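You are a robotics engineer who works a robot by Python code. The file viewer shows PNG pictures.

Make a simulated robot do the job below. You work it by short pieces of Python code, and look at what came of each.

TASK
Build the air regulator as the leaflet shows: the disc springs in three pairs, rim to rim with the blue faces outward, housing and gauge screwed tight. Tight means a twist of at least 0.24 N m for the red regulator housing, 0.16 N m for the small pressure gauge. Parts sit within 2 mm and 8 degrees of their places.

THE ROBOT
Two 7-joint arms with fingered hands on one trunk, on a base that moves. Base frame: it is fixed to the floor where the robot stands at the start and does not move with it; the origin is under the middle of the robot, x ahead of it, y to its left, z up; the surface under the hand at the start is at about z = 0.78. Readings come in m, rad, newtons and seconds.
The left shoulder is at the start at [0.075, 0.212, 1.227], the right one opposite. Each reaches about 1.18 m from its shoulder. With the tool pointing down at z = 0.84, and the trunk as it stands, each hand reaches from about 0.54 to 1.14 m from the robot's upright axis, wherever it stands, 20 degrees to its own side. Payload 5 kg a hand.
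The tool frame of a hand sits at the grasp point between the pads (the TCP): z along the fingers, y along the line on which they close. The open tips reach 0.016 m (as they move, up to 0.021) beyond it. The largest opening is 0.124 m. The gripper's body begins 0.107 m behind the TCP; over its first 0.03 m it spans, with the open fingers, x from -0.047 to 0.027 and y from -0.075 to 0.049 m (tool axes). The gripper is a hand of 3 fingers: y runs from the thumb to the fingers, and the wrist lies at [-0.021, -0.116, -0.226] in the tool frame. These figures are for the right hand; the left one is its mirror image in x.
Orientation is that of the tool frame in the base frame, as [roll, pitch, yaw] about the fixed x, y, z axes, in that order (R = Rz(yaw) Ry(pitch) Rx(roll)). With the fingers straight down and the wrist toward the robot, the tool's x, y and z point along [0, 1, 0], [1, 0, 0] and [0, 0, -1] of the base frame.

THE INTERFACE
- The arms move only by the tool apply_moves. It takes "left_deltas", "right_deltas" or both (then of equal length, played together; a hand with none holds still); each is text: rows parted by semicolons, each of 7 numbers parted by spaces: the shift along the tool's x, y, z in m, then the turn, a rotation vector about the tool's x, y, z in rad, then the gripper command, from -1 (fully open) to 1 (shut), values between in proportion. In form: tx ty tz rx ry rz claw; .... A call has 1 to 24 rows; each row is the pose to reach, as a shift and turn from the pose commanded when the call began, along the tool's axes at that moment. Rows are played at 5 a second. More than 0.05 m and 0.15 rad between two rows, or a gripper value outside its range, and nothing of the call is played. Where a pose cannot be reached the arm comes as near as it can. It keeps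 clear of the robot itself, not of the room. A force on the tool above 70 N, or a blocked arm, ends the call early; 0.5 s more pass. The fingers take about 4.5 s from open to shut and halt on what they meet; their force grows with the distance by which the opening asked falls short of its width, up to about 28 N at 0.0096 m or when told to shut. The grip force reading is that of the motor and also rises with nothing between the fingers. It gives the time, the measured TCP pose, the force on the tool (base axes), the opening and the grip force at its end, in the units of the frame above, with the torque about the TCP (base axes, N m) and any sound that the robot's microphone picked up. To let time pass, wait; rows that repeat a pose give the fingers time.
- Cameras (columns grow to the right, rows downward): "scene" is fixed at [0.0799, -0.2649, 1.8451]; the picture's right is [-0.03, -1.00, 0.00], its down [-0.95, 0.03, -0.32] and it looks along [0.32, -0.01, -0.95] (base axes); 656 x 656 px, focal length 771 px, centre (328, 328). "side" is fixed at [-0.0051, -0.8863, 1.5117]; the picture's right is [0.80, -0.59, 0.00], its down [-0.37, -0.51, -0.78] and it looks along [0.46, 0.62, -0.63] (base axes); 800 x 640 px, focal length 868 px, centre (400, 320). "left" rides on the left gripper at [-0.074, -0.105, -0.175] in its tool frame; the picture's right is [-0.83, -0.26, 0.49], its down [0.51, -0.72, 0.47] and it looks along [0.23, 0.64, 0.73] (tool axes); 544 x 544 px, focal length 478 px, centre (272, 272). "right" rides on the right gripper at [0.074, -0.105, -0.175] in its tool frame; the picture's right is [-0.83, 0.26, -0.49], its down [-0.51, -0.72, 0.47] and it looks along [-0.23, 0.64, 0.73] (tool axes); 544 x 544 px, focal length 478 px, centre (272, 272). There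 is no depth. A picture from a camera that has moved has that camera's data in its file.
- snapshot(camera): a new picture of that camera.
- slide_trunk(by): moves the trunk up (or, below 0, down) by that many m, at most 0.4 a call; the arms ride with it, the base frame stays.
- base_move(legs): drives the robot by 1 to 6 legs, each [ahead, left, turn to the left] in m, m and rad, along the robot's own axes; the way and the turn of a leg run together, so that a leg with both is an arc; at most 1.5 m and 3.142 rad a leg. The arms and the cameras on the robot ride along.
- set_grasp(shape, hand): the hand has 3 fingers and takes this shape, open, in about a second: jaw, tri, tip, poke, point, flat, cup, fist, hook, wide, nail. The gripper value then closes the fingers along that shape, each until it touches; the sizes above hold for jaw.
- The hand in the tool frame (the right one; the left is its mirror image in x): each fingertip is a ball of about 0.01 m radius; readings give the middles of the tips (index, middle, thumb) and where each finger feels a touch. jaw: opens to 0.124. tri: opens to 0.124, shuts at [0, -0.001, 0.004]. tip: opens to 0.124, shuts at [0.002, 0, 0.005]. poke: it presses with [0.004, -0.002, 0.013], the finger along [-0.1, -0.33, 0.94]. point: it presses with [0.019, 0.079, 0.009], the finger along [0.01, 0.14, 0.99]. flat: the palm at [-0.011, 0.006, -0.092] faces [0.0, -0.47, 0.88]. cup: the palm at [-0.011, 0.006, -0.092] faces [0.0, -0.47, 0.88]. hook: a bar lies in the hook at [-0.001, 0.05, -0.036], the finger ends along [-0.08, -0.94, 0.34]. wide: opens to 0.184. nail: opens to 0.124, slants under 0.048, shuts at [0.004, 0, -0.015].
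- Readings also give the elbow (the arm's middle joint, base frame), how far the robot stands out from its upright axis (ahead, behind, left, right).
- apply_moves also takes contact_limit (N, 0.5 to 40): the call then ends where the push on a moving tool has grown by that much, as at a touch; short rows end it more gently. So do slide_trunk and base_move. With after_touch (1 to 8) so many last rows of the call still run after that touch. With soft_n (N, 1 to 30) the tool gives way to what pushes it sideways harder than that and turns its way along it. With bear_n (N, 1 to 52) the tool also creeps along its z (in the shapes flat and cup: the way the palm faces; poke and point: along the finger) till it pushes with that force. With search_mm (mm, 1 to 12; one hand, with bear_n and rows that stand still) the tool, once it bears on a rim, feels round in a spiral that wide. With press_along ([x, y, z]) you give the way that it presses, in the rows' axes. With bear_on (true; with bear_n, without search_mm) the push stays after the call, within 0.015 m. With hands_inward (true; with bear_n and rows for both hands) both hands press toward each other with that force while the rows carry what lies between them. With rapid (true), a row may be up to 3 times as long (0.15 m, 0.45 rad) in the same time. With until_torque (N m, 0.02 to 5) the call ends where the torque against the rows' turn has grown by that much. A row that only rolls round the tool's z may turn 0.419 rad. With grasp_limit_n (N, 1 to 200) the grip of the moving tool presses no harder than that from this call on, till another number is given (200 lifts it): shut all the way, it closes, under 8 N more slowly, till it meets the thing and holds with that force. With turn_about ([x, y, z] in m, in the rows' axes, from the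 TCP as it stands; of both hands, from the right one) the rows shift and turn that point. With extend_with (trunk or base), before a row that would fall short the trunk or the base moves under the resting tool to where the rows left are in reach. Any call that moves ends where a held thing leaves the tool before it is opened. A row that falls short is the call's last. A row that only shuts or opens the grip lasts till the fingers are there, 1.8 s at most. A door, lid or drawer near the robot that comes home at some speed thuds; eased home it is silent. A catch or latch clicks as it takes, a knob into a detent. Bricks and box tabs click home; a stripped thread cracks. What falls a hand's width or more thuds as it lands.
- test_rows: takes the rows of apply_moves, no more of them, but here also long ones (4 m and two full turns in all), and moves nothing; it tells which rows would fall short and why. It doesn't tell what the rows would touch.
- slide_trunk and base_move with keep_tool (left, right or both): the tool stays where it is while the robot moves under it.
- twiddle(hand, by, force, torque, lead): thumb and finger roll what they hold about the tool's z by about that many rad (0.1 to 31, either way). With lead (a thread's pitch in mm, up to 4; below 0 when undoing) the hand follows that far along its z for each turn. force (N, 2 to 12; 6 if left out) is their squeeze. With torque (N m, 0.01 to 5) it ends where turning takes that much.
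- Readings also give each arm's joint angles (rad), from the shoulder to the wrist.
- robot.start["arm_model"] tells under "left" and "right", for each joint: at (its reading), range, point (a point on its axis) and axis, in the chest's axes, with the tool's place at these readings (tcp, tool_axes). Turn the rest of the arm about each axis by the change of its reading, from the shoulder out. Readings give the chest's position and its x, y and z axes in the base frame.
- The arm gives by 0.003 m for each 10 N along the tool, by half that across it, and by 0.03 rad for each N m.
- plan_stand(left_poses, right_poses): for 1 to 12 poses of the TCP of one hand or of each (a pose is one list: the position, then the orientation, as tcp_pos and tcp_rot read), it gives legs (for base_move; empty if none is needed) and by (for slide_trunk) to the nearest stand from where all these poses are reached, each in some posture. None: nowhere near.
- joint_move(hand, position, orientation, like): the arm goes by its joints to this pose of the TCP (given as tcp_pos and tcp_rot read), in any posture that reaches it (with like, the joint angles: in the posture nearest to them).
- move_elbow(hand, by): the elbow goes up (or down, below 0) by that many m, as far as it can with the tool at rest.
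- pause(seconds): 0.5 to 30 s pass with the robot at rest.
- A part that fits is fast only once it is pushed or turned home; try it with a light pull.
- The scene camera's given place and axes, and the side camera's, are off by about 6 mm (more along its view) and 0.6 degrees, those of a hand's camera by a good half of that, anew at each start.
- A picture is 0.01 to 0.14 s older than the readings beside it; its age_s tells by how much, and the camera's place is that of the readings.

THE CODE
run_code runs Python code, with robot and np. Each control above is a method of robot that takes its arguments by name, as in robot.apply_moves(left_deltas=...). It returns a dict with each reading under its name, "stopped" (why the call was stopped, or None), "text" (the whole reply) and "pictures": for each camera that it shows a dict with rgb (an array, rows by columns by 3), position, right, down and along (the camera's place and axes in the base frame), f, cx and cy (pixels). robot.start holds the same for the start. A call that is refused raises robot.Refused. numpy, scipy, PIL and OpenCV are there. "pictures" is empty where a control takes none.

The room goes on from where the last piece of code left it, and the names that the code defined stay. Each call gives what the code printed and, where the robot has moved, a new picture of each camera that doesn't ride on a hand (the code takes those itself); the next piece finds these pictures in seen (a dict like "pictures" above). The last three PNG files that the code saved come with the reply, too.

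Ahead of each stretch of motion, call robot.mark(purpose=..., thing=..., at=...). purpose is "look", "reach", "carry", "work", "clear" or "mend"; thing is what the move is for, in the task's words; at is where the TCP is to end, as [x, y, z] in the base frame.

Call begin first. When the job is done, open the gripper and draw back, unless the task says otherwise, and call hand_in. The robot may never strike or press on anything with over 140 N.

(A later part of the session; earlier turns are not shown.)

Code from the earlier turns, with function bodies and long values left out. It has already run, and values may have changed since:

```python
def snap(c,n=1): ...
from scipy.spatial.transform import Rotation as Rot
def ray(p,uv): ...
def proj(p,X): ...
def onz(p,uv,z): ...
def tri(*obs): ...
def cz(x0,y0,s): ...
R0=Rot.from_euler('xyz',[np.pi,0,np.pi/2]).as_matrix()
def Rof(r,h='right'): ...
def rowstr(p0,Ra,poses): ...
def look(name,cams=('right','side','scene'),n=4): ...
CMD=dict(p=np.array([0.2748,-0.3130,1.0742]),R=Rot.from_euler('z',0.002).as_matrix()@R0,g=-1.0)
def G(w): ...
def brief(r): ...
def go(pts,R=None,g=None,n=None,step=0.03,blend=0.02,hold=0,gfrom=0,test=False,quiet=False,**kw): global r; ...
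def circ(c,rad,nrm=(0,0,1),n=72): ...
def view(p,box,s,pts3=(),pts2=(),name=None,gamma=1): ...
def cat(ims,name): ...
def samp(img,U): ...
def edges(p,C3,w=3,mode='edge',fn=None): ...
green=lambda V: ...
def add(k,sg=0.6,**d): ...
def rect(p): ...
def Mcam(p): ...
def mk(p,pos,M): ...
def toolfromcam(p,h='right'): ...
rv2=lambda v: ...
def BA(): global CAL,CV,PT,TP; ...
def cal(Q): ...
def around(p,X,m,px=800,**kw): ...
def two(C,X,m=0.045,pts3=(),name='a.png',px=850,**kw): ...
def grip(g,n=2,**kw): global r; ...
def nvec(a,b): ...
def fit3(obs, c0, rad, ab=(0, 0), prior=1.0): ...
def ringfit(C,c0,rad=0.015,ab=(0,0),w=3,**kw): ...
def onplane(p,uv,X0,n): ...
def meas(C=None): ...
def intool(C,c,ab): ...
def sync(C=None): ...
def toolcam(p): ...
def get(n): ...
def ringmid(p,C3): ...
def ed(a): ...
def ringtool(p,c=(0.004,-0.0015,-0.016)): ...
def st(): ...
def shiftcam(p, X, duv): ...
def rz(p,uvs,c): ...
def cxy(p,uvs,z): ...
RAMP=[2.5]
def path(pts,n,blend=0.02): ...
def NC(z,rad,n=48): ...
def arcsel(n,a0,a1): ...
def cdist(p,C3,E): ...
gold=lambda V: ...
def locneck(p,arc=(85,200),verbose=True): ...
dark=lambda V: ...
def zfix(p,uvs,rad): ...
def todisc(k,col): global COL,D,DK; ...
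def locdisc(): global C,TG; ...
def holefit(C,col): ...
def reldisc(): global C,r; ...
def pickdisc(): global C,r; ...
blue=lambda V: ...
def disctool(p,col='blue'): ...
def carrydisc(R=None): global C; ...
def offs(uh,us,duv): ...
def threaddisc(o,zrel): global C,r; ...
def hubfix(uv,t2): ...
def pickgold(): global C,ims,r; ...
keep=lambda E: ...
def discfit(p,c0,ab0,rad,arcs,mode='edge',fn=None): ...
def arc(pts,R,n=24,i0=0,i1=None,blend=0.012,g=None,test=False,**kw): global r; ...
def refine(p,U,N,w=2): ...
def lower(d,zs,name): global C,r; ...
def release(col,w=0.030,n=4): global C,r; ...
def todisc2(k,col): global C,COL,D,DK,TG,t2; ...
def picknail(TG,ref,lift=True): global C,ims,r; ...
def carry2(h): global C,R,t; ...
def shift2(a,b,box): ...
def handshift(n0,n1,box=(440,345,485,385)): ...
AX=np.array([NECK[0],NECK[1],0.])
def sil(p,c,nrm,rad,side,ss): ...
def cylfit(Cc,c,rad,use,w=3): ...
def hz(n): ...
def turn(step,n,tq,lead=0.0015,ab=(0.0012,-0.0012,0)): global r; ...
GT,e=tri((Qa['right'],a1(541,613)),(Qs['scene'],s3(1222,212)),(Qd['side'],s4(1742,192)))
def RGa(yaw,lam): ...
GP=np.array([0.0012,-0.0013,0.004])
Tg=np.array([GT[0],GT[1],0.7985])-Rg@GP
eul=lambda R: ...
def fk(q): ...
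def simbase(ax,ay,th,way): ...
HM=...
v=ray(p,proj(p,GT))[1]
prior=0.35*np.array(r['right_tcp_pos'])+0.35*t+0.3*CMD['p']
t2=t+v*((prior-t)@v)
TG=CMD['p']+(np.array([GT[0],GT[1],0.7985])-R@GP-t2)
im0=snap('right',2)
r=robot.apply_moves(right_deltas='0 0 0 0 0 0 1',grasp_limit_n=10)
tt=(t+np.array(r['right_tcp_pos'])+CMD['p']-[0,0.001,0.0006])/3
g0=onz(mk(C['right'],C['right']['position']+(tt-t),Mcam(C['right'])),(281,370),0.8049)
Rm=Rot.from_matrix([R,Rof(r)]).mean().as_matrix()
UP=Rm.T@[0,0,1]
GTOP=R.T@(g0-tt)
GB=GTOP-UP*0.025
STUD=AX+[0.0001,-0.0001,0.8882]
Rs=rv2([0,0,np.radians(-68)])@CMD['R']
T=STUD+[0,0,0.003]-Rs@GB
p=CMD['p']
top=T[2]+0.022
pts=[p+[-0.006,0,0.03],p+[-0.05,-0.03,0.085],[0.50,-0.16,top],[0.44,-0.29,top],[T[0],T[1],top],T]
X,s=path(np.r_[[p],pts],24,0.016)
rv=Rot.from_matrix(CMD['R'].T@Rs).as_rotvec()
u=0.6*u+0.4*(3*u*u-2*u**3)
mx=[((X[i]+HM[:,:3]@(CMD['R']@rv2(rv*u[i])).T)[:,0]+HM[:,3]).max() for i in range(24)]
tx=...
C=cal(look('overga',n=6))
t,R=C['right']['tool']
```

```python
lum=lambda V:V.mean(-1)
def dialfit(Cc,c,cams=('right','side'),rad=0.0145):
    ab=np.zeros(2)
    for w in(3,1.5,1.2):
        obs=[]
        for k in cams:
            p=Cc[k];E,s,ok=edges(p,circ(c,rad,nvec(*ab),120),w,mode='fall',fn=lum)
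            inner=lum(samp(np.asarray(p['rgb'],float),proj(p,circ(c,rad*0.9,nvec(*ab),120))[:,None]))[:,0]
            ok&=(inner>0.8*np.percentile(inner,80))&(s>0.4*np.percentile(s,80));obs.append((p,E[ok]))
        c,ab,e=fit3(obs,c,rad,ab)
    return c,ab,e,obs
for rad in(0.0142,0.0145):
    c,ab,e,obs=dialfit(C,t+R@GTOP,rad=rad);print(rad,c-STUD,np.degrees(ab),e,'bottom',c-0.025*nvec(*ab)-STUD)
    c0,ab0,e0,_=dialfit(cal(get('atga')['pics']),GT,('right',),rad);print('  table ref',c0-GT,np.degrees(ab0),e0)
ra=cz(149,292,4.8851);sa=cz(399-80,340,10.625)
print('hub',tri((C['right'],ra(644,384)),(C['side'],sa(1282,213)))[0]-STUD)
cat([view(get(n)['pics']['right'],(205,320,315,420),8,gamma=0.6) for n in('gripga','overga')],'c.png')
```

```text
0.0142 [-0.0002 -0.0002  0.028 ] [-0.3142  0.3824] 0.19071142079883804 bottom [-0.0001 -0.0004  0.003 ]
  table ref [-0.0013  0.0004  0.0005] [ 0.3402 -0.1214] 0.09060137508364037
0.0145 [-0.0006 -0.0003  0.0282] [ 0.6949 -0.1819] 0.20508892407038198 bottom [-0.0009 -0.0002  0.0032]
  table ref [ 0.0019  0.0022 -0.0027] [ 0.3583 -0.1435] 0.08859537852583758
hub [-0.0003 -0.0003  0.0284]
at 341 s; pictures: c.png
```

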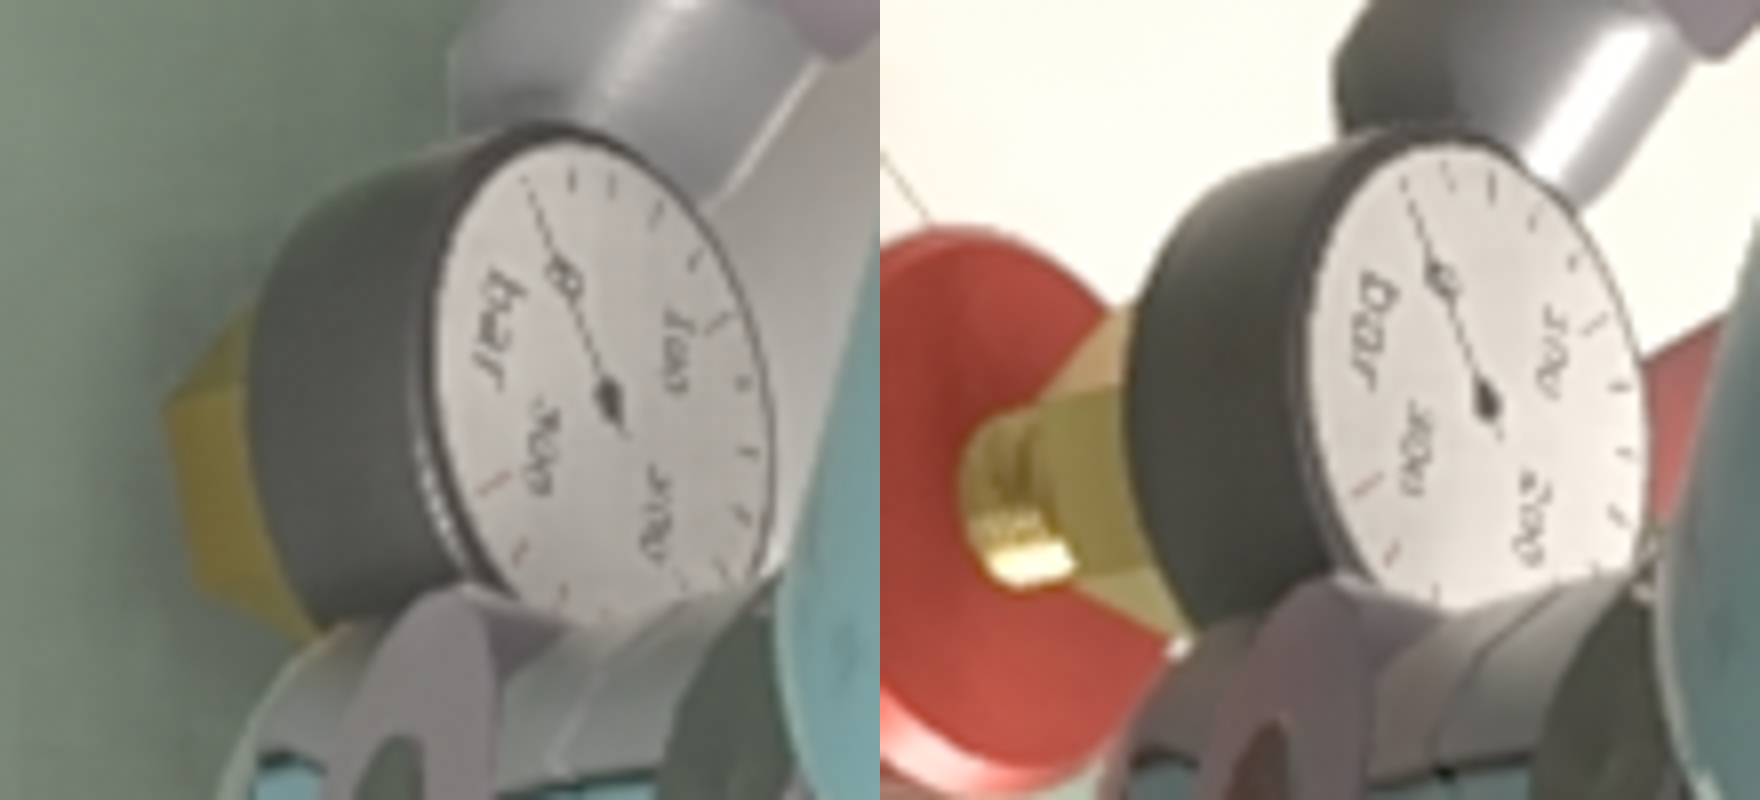

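```python
p=CMD['p'].copy();d=np.array([0.0002,0.0002,0]);zs=[0.0004,0.0014,0.0025,0.0035,0.0045,0.0054,0.0062,0.007,0.0078,0.0086,0.0094]
r=robot.apply_moves(right_deltas=rowstr(p,CMD['R'],[(p+d-[0,0,z],CMD['R'],1) for z in zs]),contact_limit=3);CMD['p']=p+d-[0,0,zs[-1]];brief(r)
C=cal(look('onga',n=5));C['right']=locneck(C['right']);t,R=C['right']['tool']
if r['stopped']: CMD['p'][2]=meas(C)[2]
c,ab,e,obs=dialfit(C,t+R@GTOP,rad=0.0143);print(c-STUD,np.degrees(ab),e,'bottom',c-0.025*nvec(*ab)-STUD,'in tool',R.T@(c-t))
two(C,STUD,m=0.042,gamma=0.7,name='a.png')
```

```text
clock: 343.3
right_tcp_pos: [0.4291, -0.3779, 0.9062]
right_tcp_rot: [3.111, 0.349, 1.784]
right_ft_force: [-0.9, -0.9, 3.1]
right_moment: [-0.02, 0.01, 0.01]
right_gripper_width: 0.0239
right_gripper_force: 10.0
right_shape: tip
right_fingertips: [[0.0011, 0.0195, 0.0052], [-0.012, -0.003, -0.0711], [-0.0002, -0.0264, 0.0039]]
right_touch: [[0.0021, 0.0139, 0.0053], -, [0.0001, -0.0182, 0.0047]]
right_joint angles: [0.159, 2.29, -0.546, 2.103, 0.01, -0.387, 1.913]
right_elbow: [0.073, -0.3928, 1.5019]
right joints allow a turn about the tool's z of: [2.269, -5.585]
chest position: [-0.1624, 0.1592, 1.2364]
loc shift [-1.2634 -0.5473] res 0.09 38 tool [ 0.4295 -0.377   0.9074] vs cmd [-0.0006  0.0001  0.0018]
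[-0.0003  0.0002  0.0203] [0.1651 0.4108] 0.18870775045887406 bottom [-0.0004 -0.     -0.0047] in tool [-0.0014 -0.0018 -0.0007]
box [159, 288] scale 4.7753
box [399, 340] scale 10.625
at 343 s; pictures: scene, side, a.png
```

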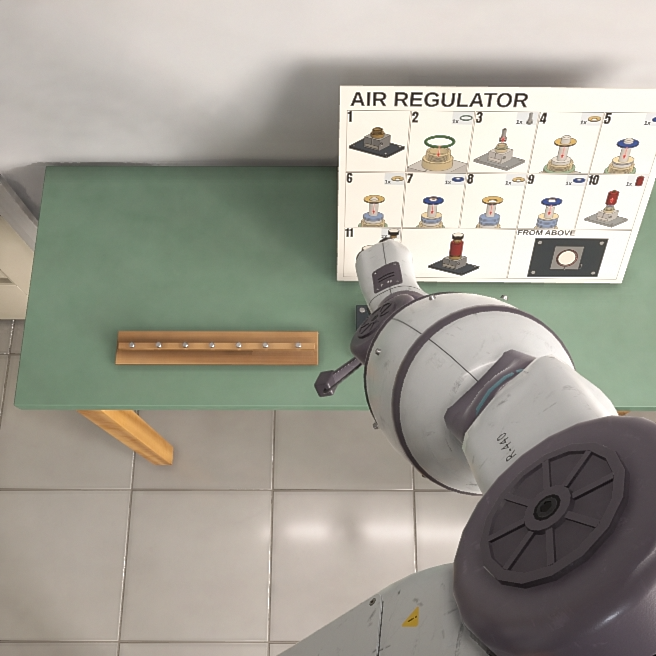

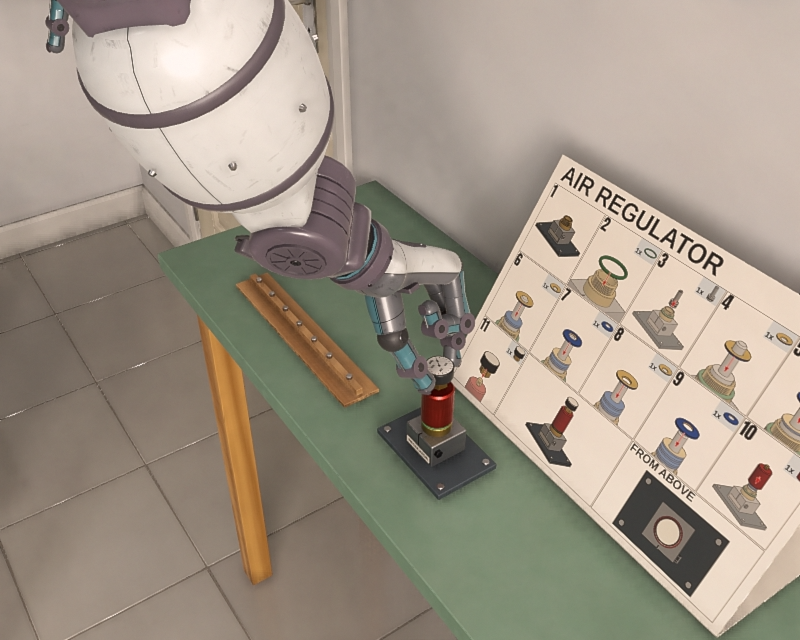

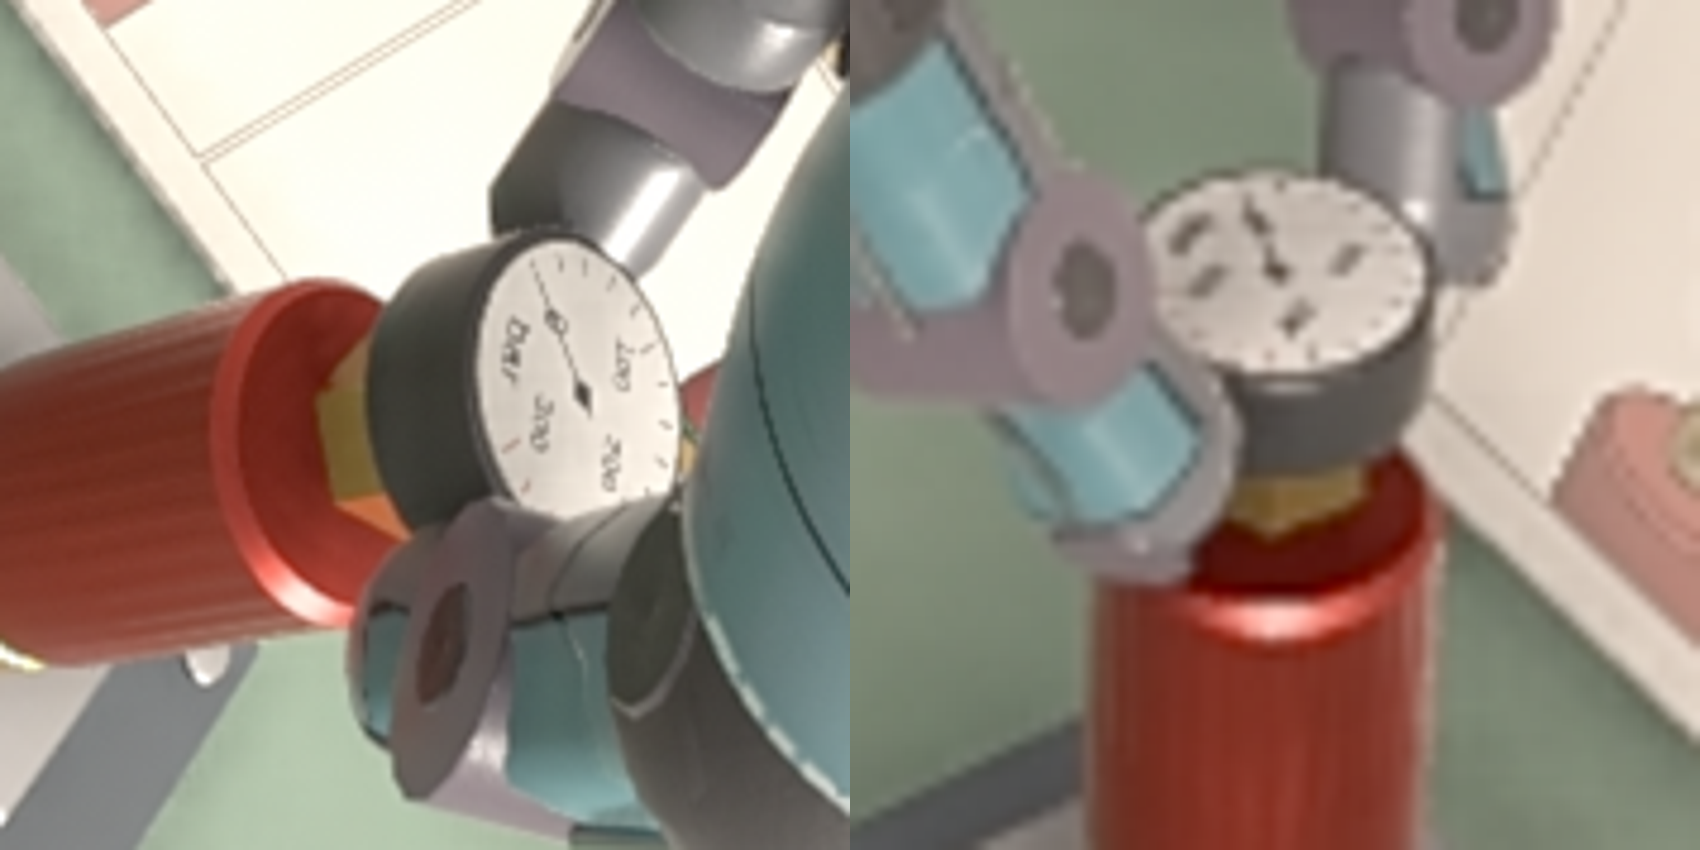

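```python
robot.mark(purpose='work',thing='small pressure gauge',at=(CMD['p']-[0,0,0.005]).tolist())
GA=np.array([-0.0014,-0.0018,-0.0007])-UP*0.0062;dn=-UP/np.linalg.norm(UP)
ang=np.cumsum([0.03,0.07,0.1]+[0.12]*8+[0.09,0.05])
rows='; '.join(' '.join('%.5f'%v for v in[*(dn*0.0015*a/6.283),*(dn*a),1]) for a in ang)
r=robot.apply_moves(right_deltas=rows,turn_about=GA.tolist(),until_torque=0.10);brief(r)
Rn=CMD['R']@rv2(dn*ang[-1]);CMD['p']=CMD['p']+CMD['R']@GA-Rn@GA-[0,0,0.0003];CMD['R']=Rn
C=cal(look('ga1',n=5))
if r['stopped']: sync(C)
t,R=C['right']['tool'];c,ab,e,obs=dialfit(C,t+R@GTOP,cams=('right',),rad=0.0143);print(c-STUD,np.degrees(ab),e,CMD['p'],t)
two(C,STUD,m=0.042,gamma=0.7,name='b.png')
```

```text
clock: 346.4
right_tcp_pos: [0.4291, -0.3796, 0.9071]
right_tcp_rot: [3.109, 0.35, 0.48]
right_ft_force: [-1.2, -0.4, 3.9]
right_moment: [-0.02, -0.01, 0.02]
right_gripper_width: 0.0255
right_gripper_force: 9.7
right_shape: tip
right_fingertips: [[0.0011, 0.0195, 0.0052], [-0.012, -0.003, -0.0711], [-0.0005, -0.0267, 0.0024]]
right_touch: [[0.0025, 0.0138, 0.005], -, [0.0017, -0.0181, 0.0038]]
right_joint angles: [-0.15, 2.285, -0.051, 1.946, 1.285, -1.192, 1.974]
right_elbow: [0.1581, -0.3696, 1.4546]
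right joints allow a turn about the tool's z of: [1.745, -4.363]
chest position: [-0.1621, 0.1594, 1.2362]
[0.0001 0.0041 0.0233] [ 1.8998 -0.4416] 0.08940294818476671 [ 0.4303 -0.3796  0.9053] [ 0.4291 -0.3797  0.9064]
box [159, 285] scale 4.7222
box [399, 340] scale 10.625
at 346 s; pictures: scene, side, b.png
```

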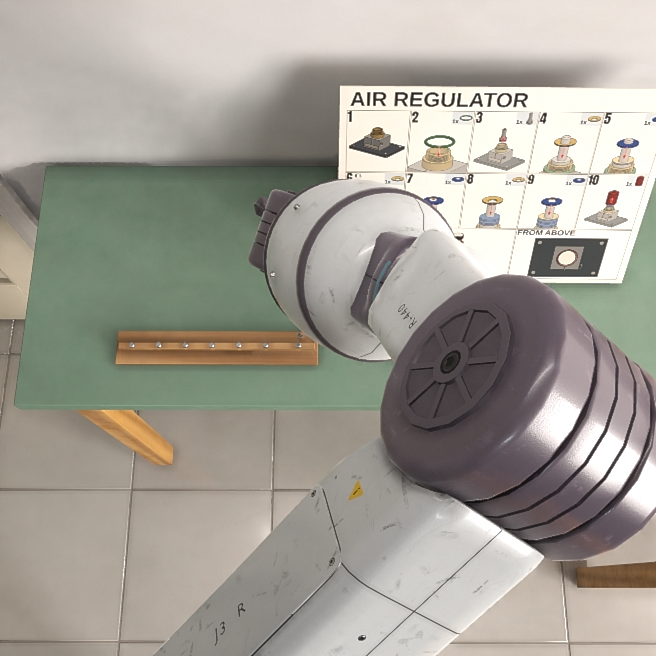

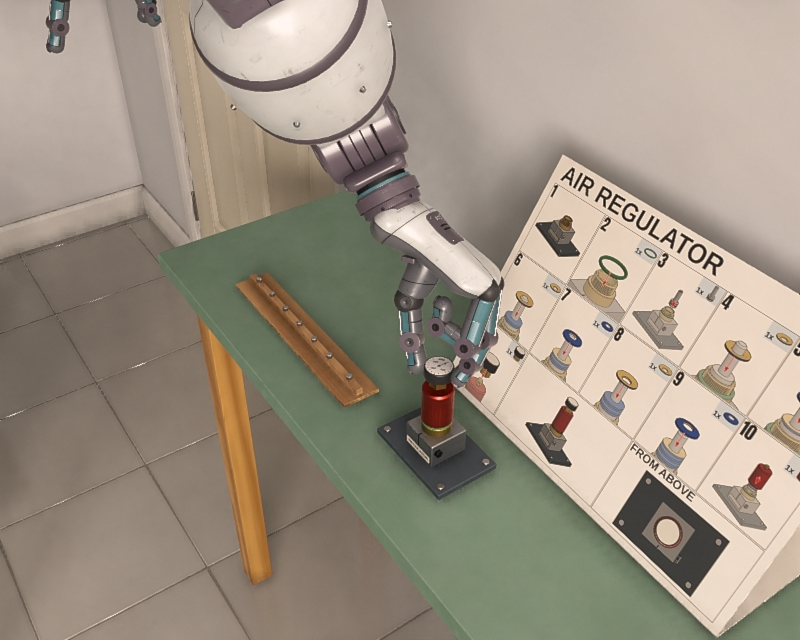

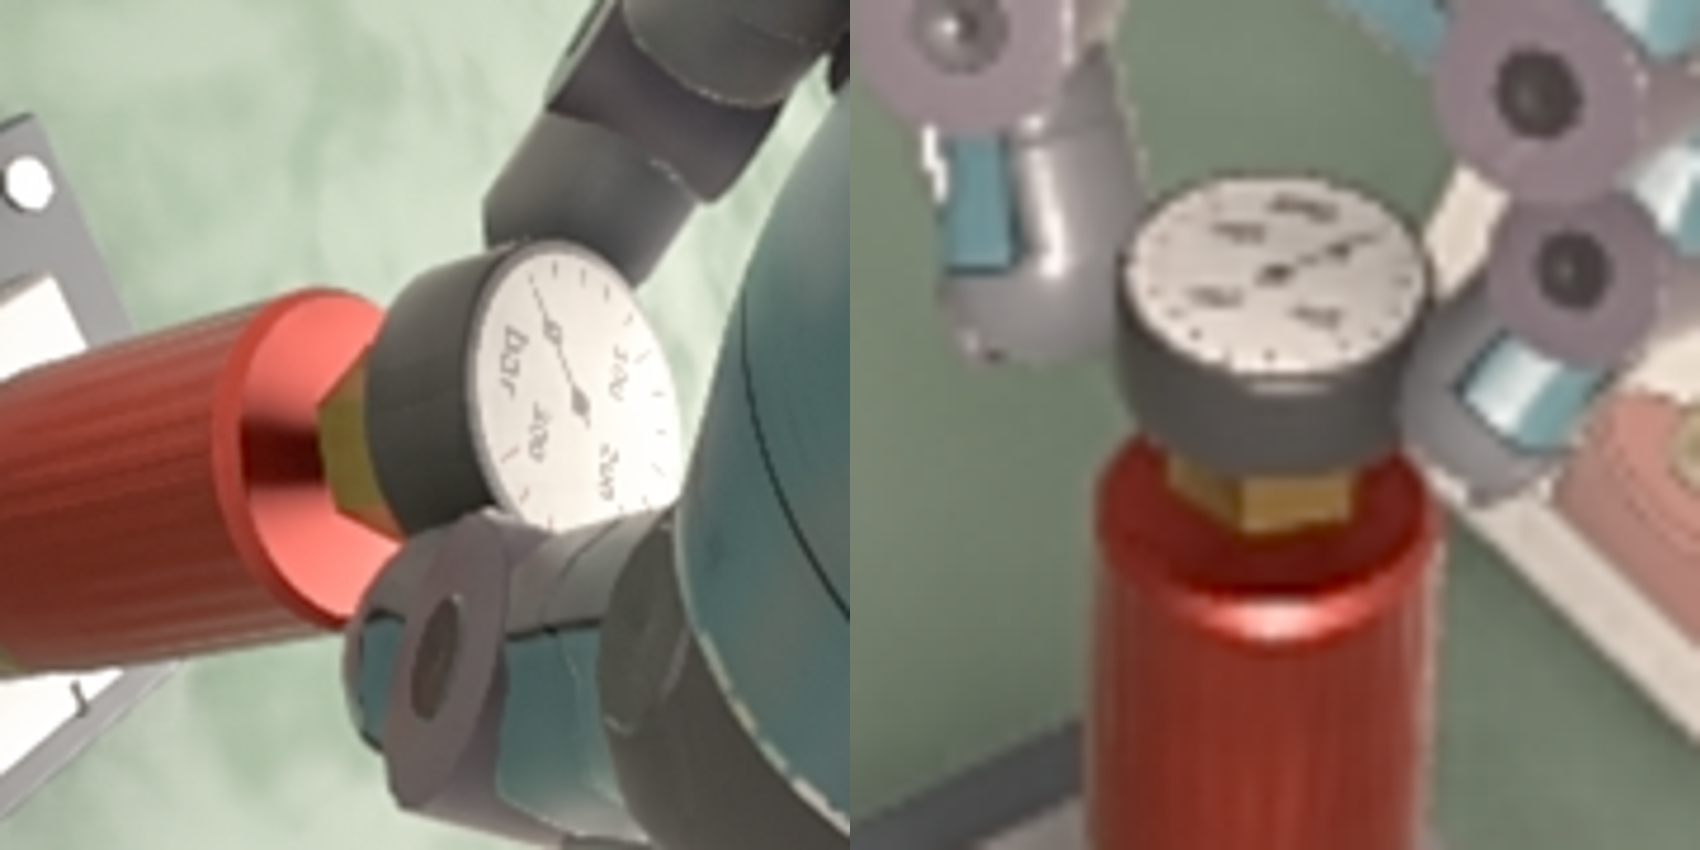

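```python
r=robot.apply_moves(right_deltas='0 0 0 0 0 0 %.5f'%G(0.038));CMD['g']=G(0.038);st()
Pc=CMD['p']+CMD['R']@GA+[-0.0003,-0.0001,0.0006];RU=rv2([0,0,np.radians(5)])@R0;GU=np.array([0.0010,-0.0016,0.0045])
rv=Rot.from_matrix(CMD['R'].T@RU).as_rotvec();n=12;u=path([[0,0,0],[1,0,0]],n)[1]
poses=[]
for a in u:
    Ri=CMD['R']@rv2(rv*a);poses.append((Pc-Ri@(GA+(GU-GA)*a),Ri,CMD['g']))
r=robot.apply_moves(right_deltas=rowstr(CMD['p'],CMD['R'],poses));CMD.update(p=poses[-1][0],R=RU);st()
C=cal(look('ga2',n=5));C['right']=locneck(C['right']);t,R=C['right']['tool']
c,ab,e,obs=dialfit(C,STUD+[0,0,0.020],rad=0.0143);dt=R.T@(c-t);print(c-STUD,np.degrees(ab),e,'in tool',dt)
two(C,STUD,m=0.042,gamma=0.7,name='c.png')
if np.abs(dt[:2]-GU[:2]).max()<0.0013 and np.abs(np.degrees(ab)).max()<3 and abs(dt[2]+0.0022)<0.002:
    r=robot.twiddle(hand='right',by=9.4,force=7,torque=0.10,lead=1.25);brief(r)
    C=cal(look('ga3',n=5));C['right']=locneck(C['right']);t,R=C['right']['tool'];sync(C)
    c,ab,e,obs=dialfit(C,STUD+[0,0,0.0182],rad=0.0143);dt=R.T@(c-t);print(c-STUD,np.degrees(ab),e,'in tool',dt)
    two(C,STUD,m=0.042,gamma=0.7,name='a.png')
```

```text
347.9 0.0379 0.0 [[0.0011, 0.0284, 0.0042], [-0.0121, -0.0048, -0.0589], [0.0003, -0.0298, 0.0039]] None [-0.16, -0.04, 0.9] None
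350.7 0.0379 0.0 [[0.0011, 0.0284, 0.0042], [-0.0123, -0.0053, -0.057], [0.0003, -0.0298, 0.0039]] None None None
loc shift [-0.1143 -0.0611] res 0.09 38 tool [ 0.4299 -0.3792  0.9057] vs cmd [0.     0.0003 0.0004]
[-0.0006  0.0003  0.0201] [0.0478 0.0465] 0.19317725702397343 in tool [ 0.001  -0.0022 -0.0026]
box [169, 291] scale 4.7753
box [399, 340] scale 10.625
clock: 381.2
right_tcp_pos: [0.4307, -0.378, 0.9034]
right_tcp_rot: [-3.14, -0.004, 1.659]
right_ft_force: [-0.5, 0.1, 0.7]
right_mean force: [0.05, 0.13, -0.02]
right_moment: [-0.01, 0.0, 0.0]
right_gripper_width: 0.0341
right_gripper_force: 0.0
right_shape: tip
right_fingertips: [[0.008, 0.0249, 0.0051], [-0.0116, -0.0037, -0.0601], [-0.0058, -0.0294, 0.003]]
right_joint angles: [0.293, 2.166, -0.604, 1.967, 0.798, -0.07, 1.312]
right_elbow: [0.0335, -0.4355, 1.4654]
chest position: [-0.1627, 0.1591, 1.2361]
fingers rolled: 9.407
strokes: 14
loc shift [1.5729 0.8736] res 0.09 38 tool [ 0.4301 -0.3796  0.9023] vs cmd [ 0.0002 -0.0001 -0.003 ]
[-0.0007  0.0005  0.0165] [ 0.2848 -0.2783] 0.1787131669196699 in tool [ 0.0016 -0.0024 -0.0024]
box [171, 288] scale 4.7222
box [399, 340] scale 10.625
at 381 s; pictures: scene, side, c.png, a.png
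```

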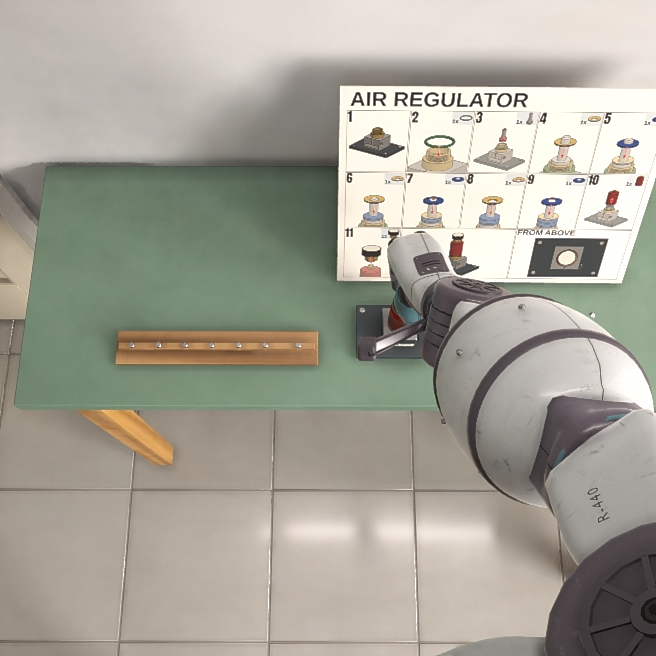

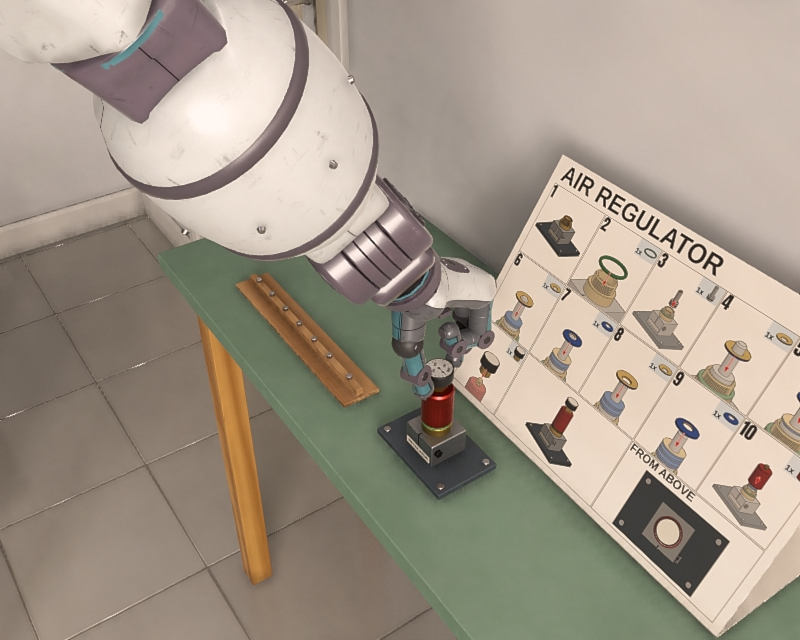

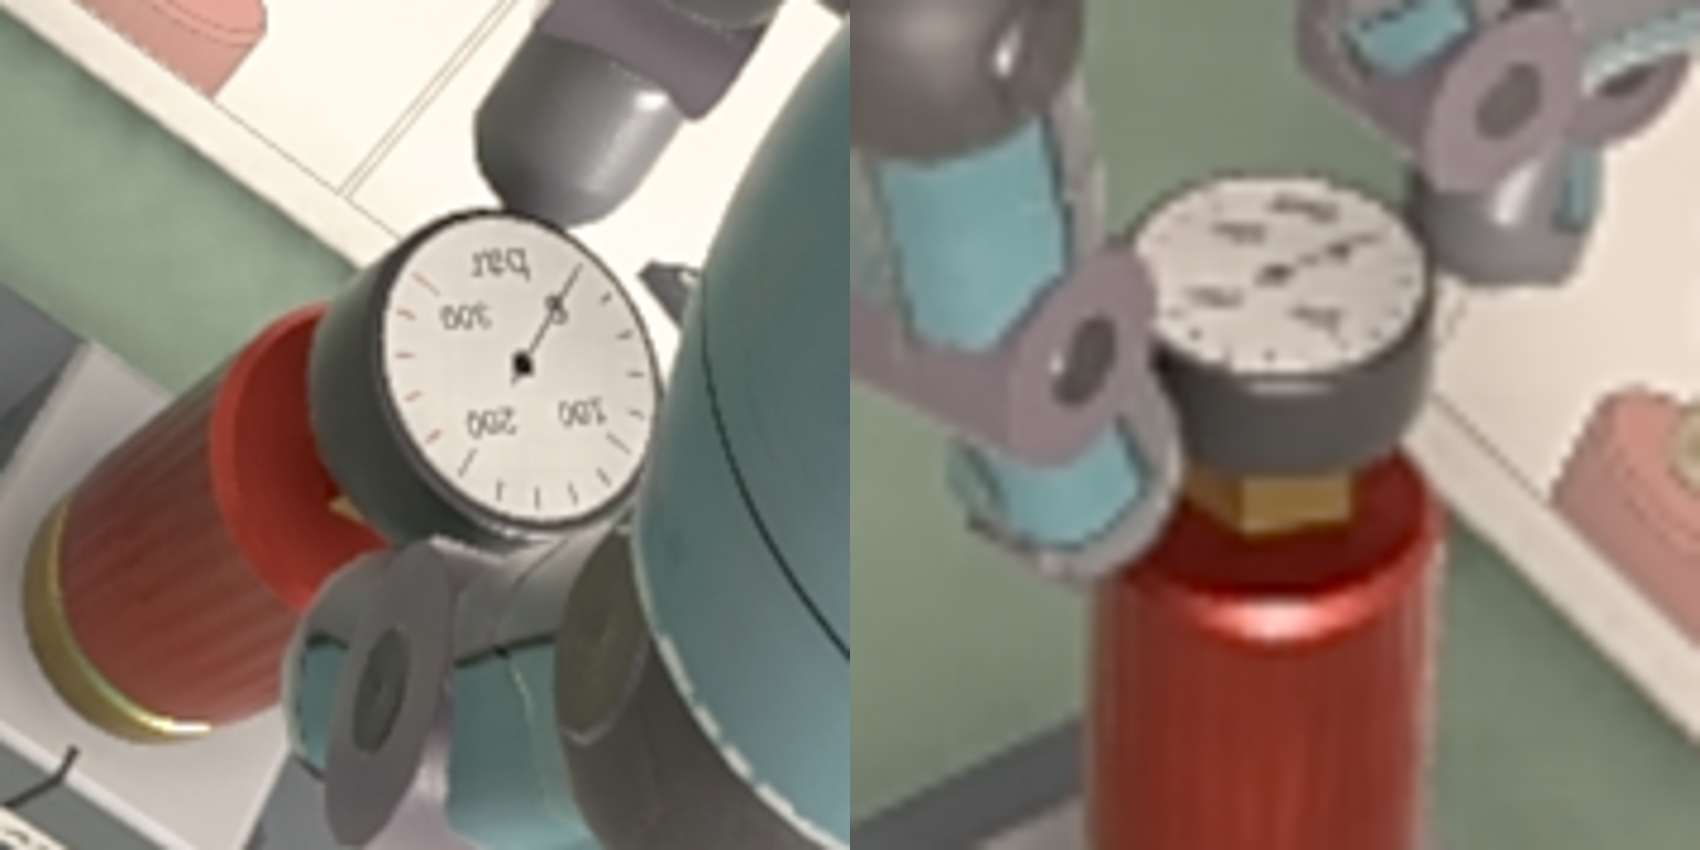

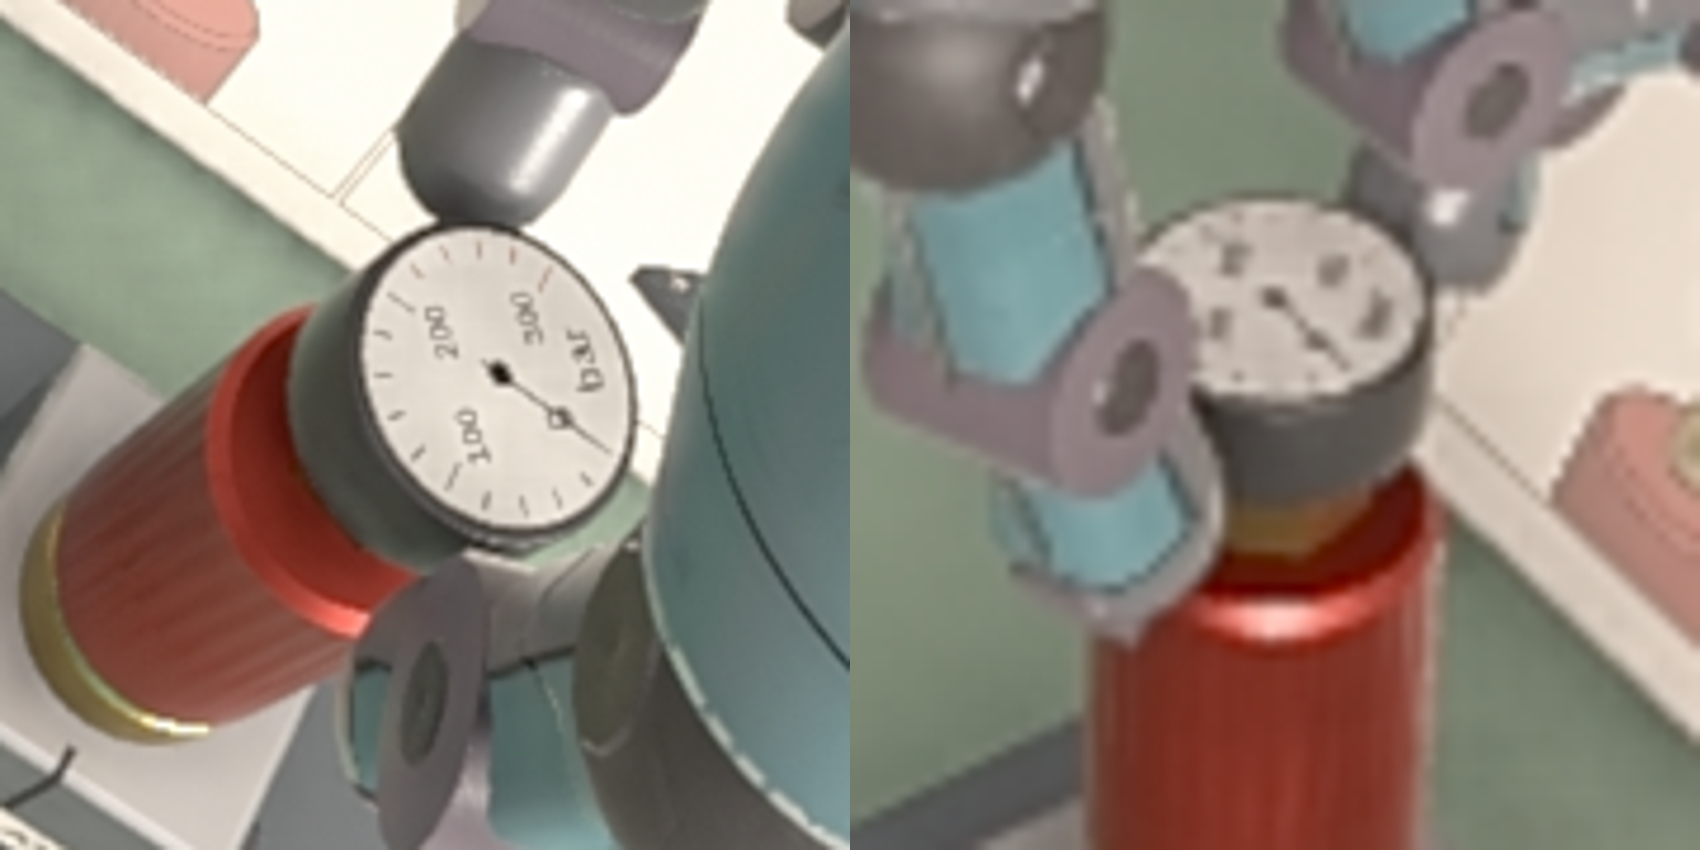

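```python
r=robot.twiddle(hand='right',by=12,force=7,torque=0.10,lead=1.5);brief(r)
C=cal(look('ga4',n=5));t,R=C['right']['tool'];sync(C)
az=np.degrees(np.arctan2(*(C['right']['position']-AX)[1::-1]));C['right']=locneck(C['right'],arc=(az-55,az+55));t,R=C['right']['tool']
c,ab,e,obs=dialfit(C,STUD+[0,0,0.015],rad=0.0143);dt=R.T@(c-t);print(c-STUD,np.degrees(ab),e,'in tool',dt)
two(C,STUD,m=0.042,gamma=0.7,name='b.png')
```

```text
clock: 392.1
right_tcp_pos: [0.431, -0.3798, 0.9035]
right_tcp_rot: [-3.14, -0.004, 1.659]
right_ft_force: [0.2, -1.0, 0.2]
right_mean force: [-0.5, -0.43, 0.23]
right_moment: [0.02, 0.03, 0.03]
right_gripper_width: 0.0393
right_gripper_force: 0.1
right_shape: tip
right_fingertips: [[0.002, 0.0264, 0.0047], [-0.0116, -0.0037, -0.0601], [0.0005, -0.0305, 0.0036]]
right_joint angles: [0.293, 2.164, -0.602, 1.967, 0.798, -0.072, 1.312]
right_elbow: [0.0327, -0.4383, 1.4659]
chest position: [-0.1627, 0.159, 1.2361]
fingers rolled: 2.74
strokes: 4
stopped: the twist at the wrist rose to the torque asked for
loc shift [ 0.0109 -0.3525] res 0.07 37 tool [ 0.4301 -0.3793  0.9021] vs cmd [-0.0005  0.0002 -0.0007]
[-0.0006  0.0003  0.0158] [ 0.2673 -0.216 ] 0.18226297740014016 in tool [ 0.0012 -0.0022 -0.0019]
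box [171, 288] scale 4.7222
box [399, 340] scale 10.625
at 392 s; pictures: scene, side, b.png
```

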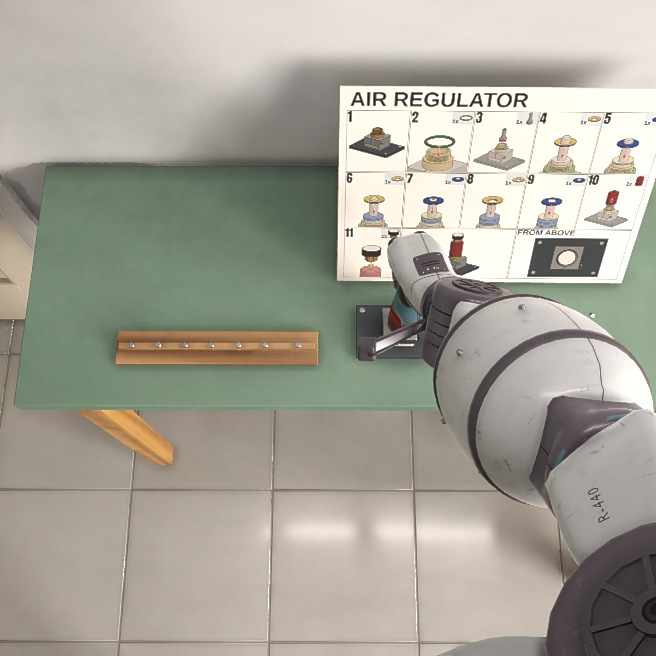

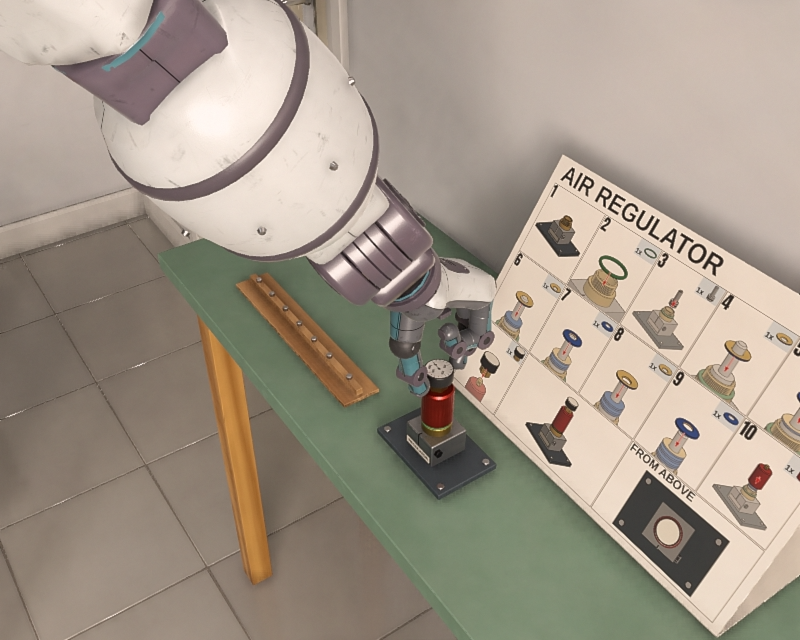

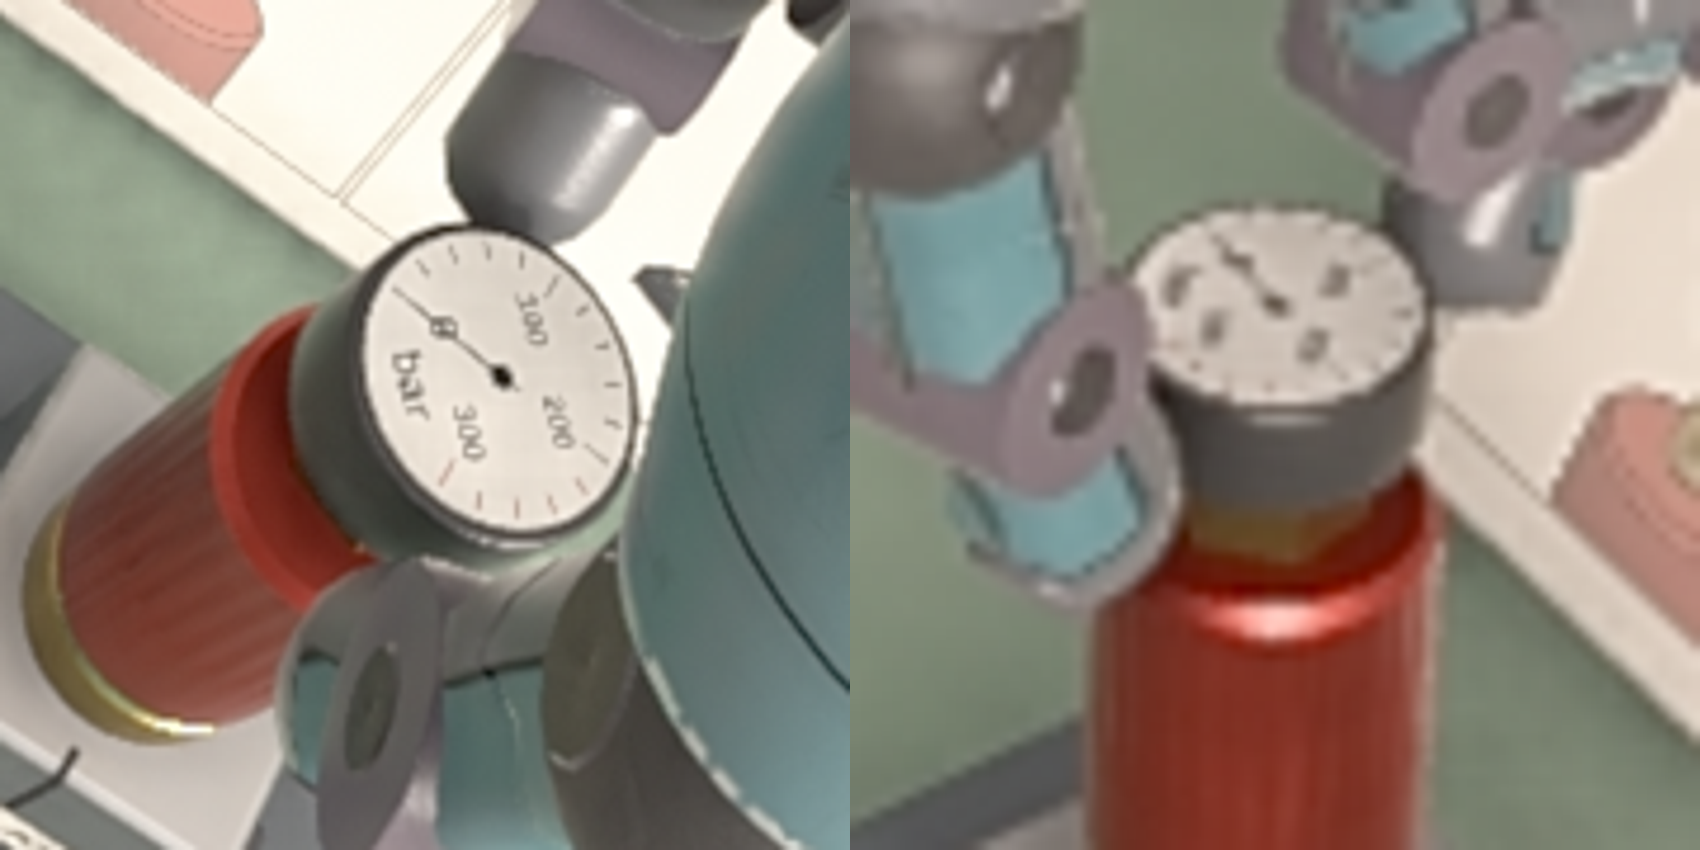

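```python
r=robot.apply_moves(right_deltas='0 -0.0003 0.0003 0 0 0 1',grasp_limit_n=20)
if r['right_gripper_force']<17: r=robot.apply_moves(right_deltas='0 0 0 0 0 0 1')
CMD['g']=1;st();print(r['right_moment'],r['right_tcp_rot'])
P0=look('gt0',cams=('right','side'),n=3)
turn(0.03,24,0.22,ab=(0.0012,-0.0018,0))
C=cal(look('gt1',n=4));sync(C)
cat([view(P0['right'],(170,290,350,470),4.7,gamma=0.7),view(C['right'],(170,290,350,470),4.7,gamma=0.7)],'c.png')
```

```text
393.4 0.0214 20.5 [[0.0012, 0.0207, 0.0066], [-0.0119, -0.0056, -0.0643], [0.0, -0.0251, 0.0036]] [[0.0006, 0.0147, 0.006], None, [-0.0001, -0.0175, 0.0041]] None None
[-0.02, -0.05, -0.01] [3.141, -0.004, 1.659]
clock: 397.5
right_tcp_pos: [0.429, -0.3802, 0.9024]
right_tcp_rot: [-3.14, -0.004, 1.425]
right_ft_force: [0.5, -1.0, 0.1]
right_moment: [0.02, -0.04, 0.22]
right_gripper_width: 0.0207
right_gripper_force: 20.3
right_shape: tip
right_fingertips: [[0.0023, 0.0199, 0.0063], [-0.0115, -0.0027, -0.0708], [-0.0006, -0.0253, 0.0044]]
right_touch: [[0.0025, 0.0138, 0.0064], -, [0.0013, -0.0175, 0.0038]]
right_joint angles: [0.379, 2.093, -0.593, 2.021, 0.796, -0.326, 1.45]
right_elbow: [0.0116, -0.4581, 1.4439]
right joints allow a turn about the tool's z of: [3.142, -6.283]
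chest position: [-0.1632, 0.1581, 1.2364]
stopped in row 9 (right hand): the torque grew by the amount asked; the commanded pose is now the measured one
at 397 s; pictures: scene, side, c.png
```

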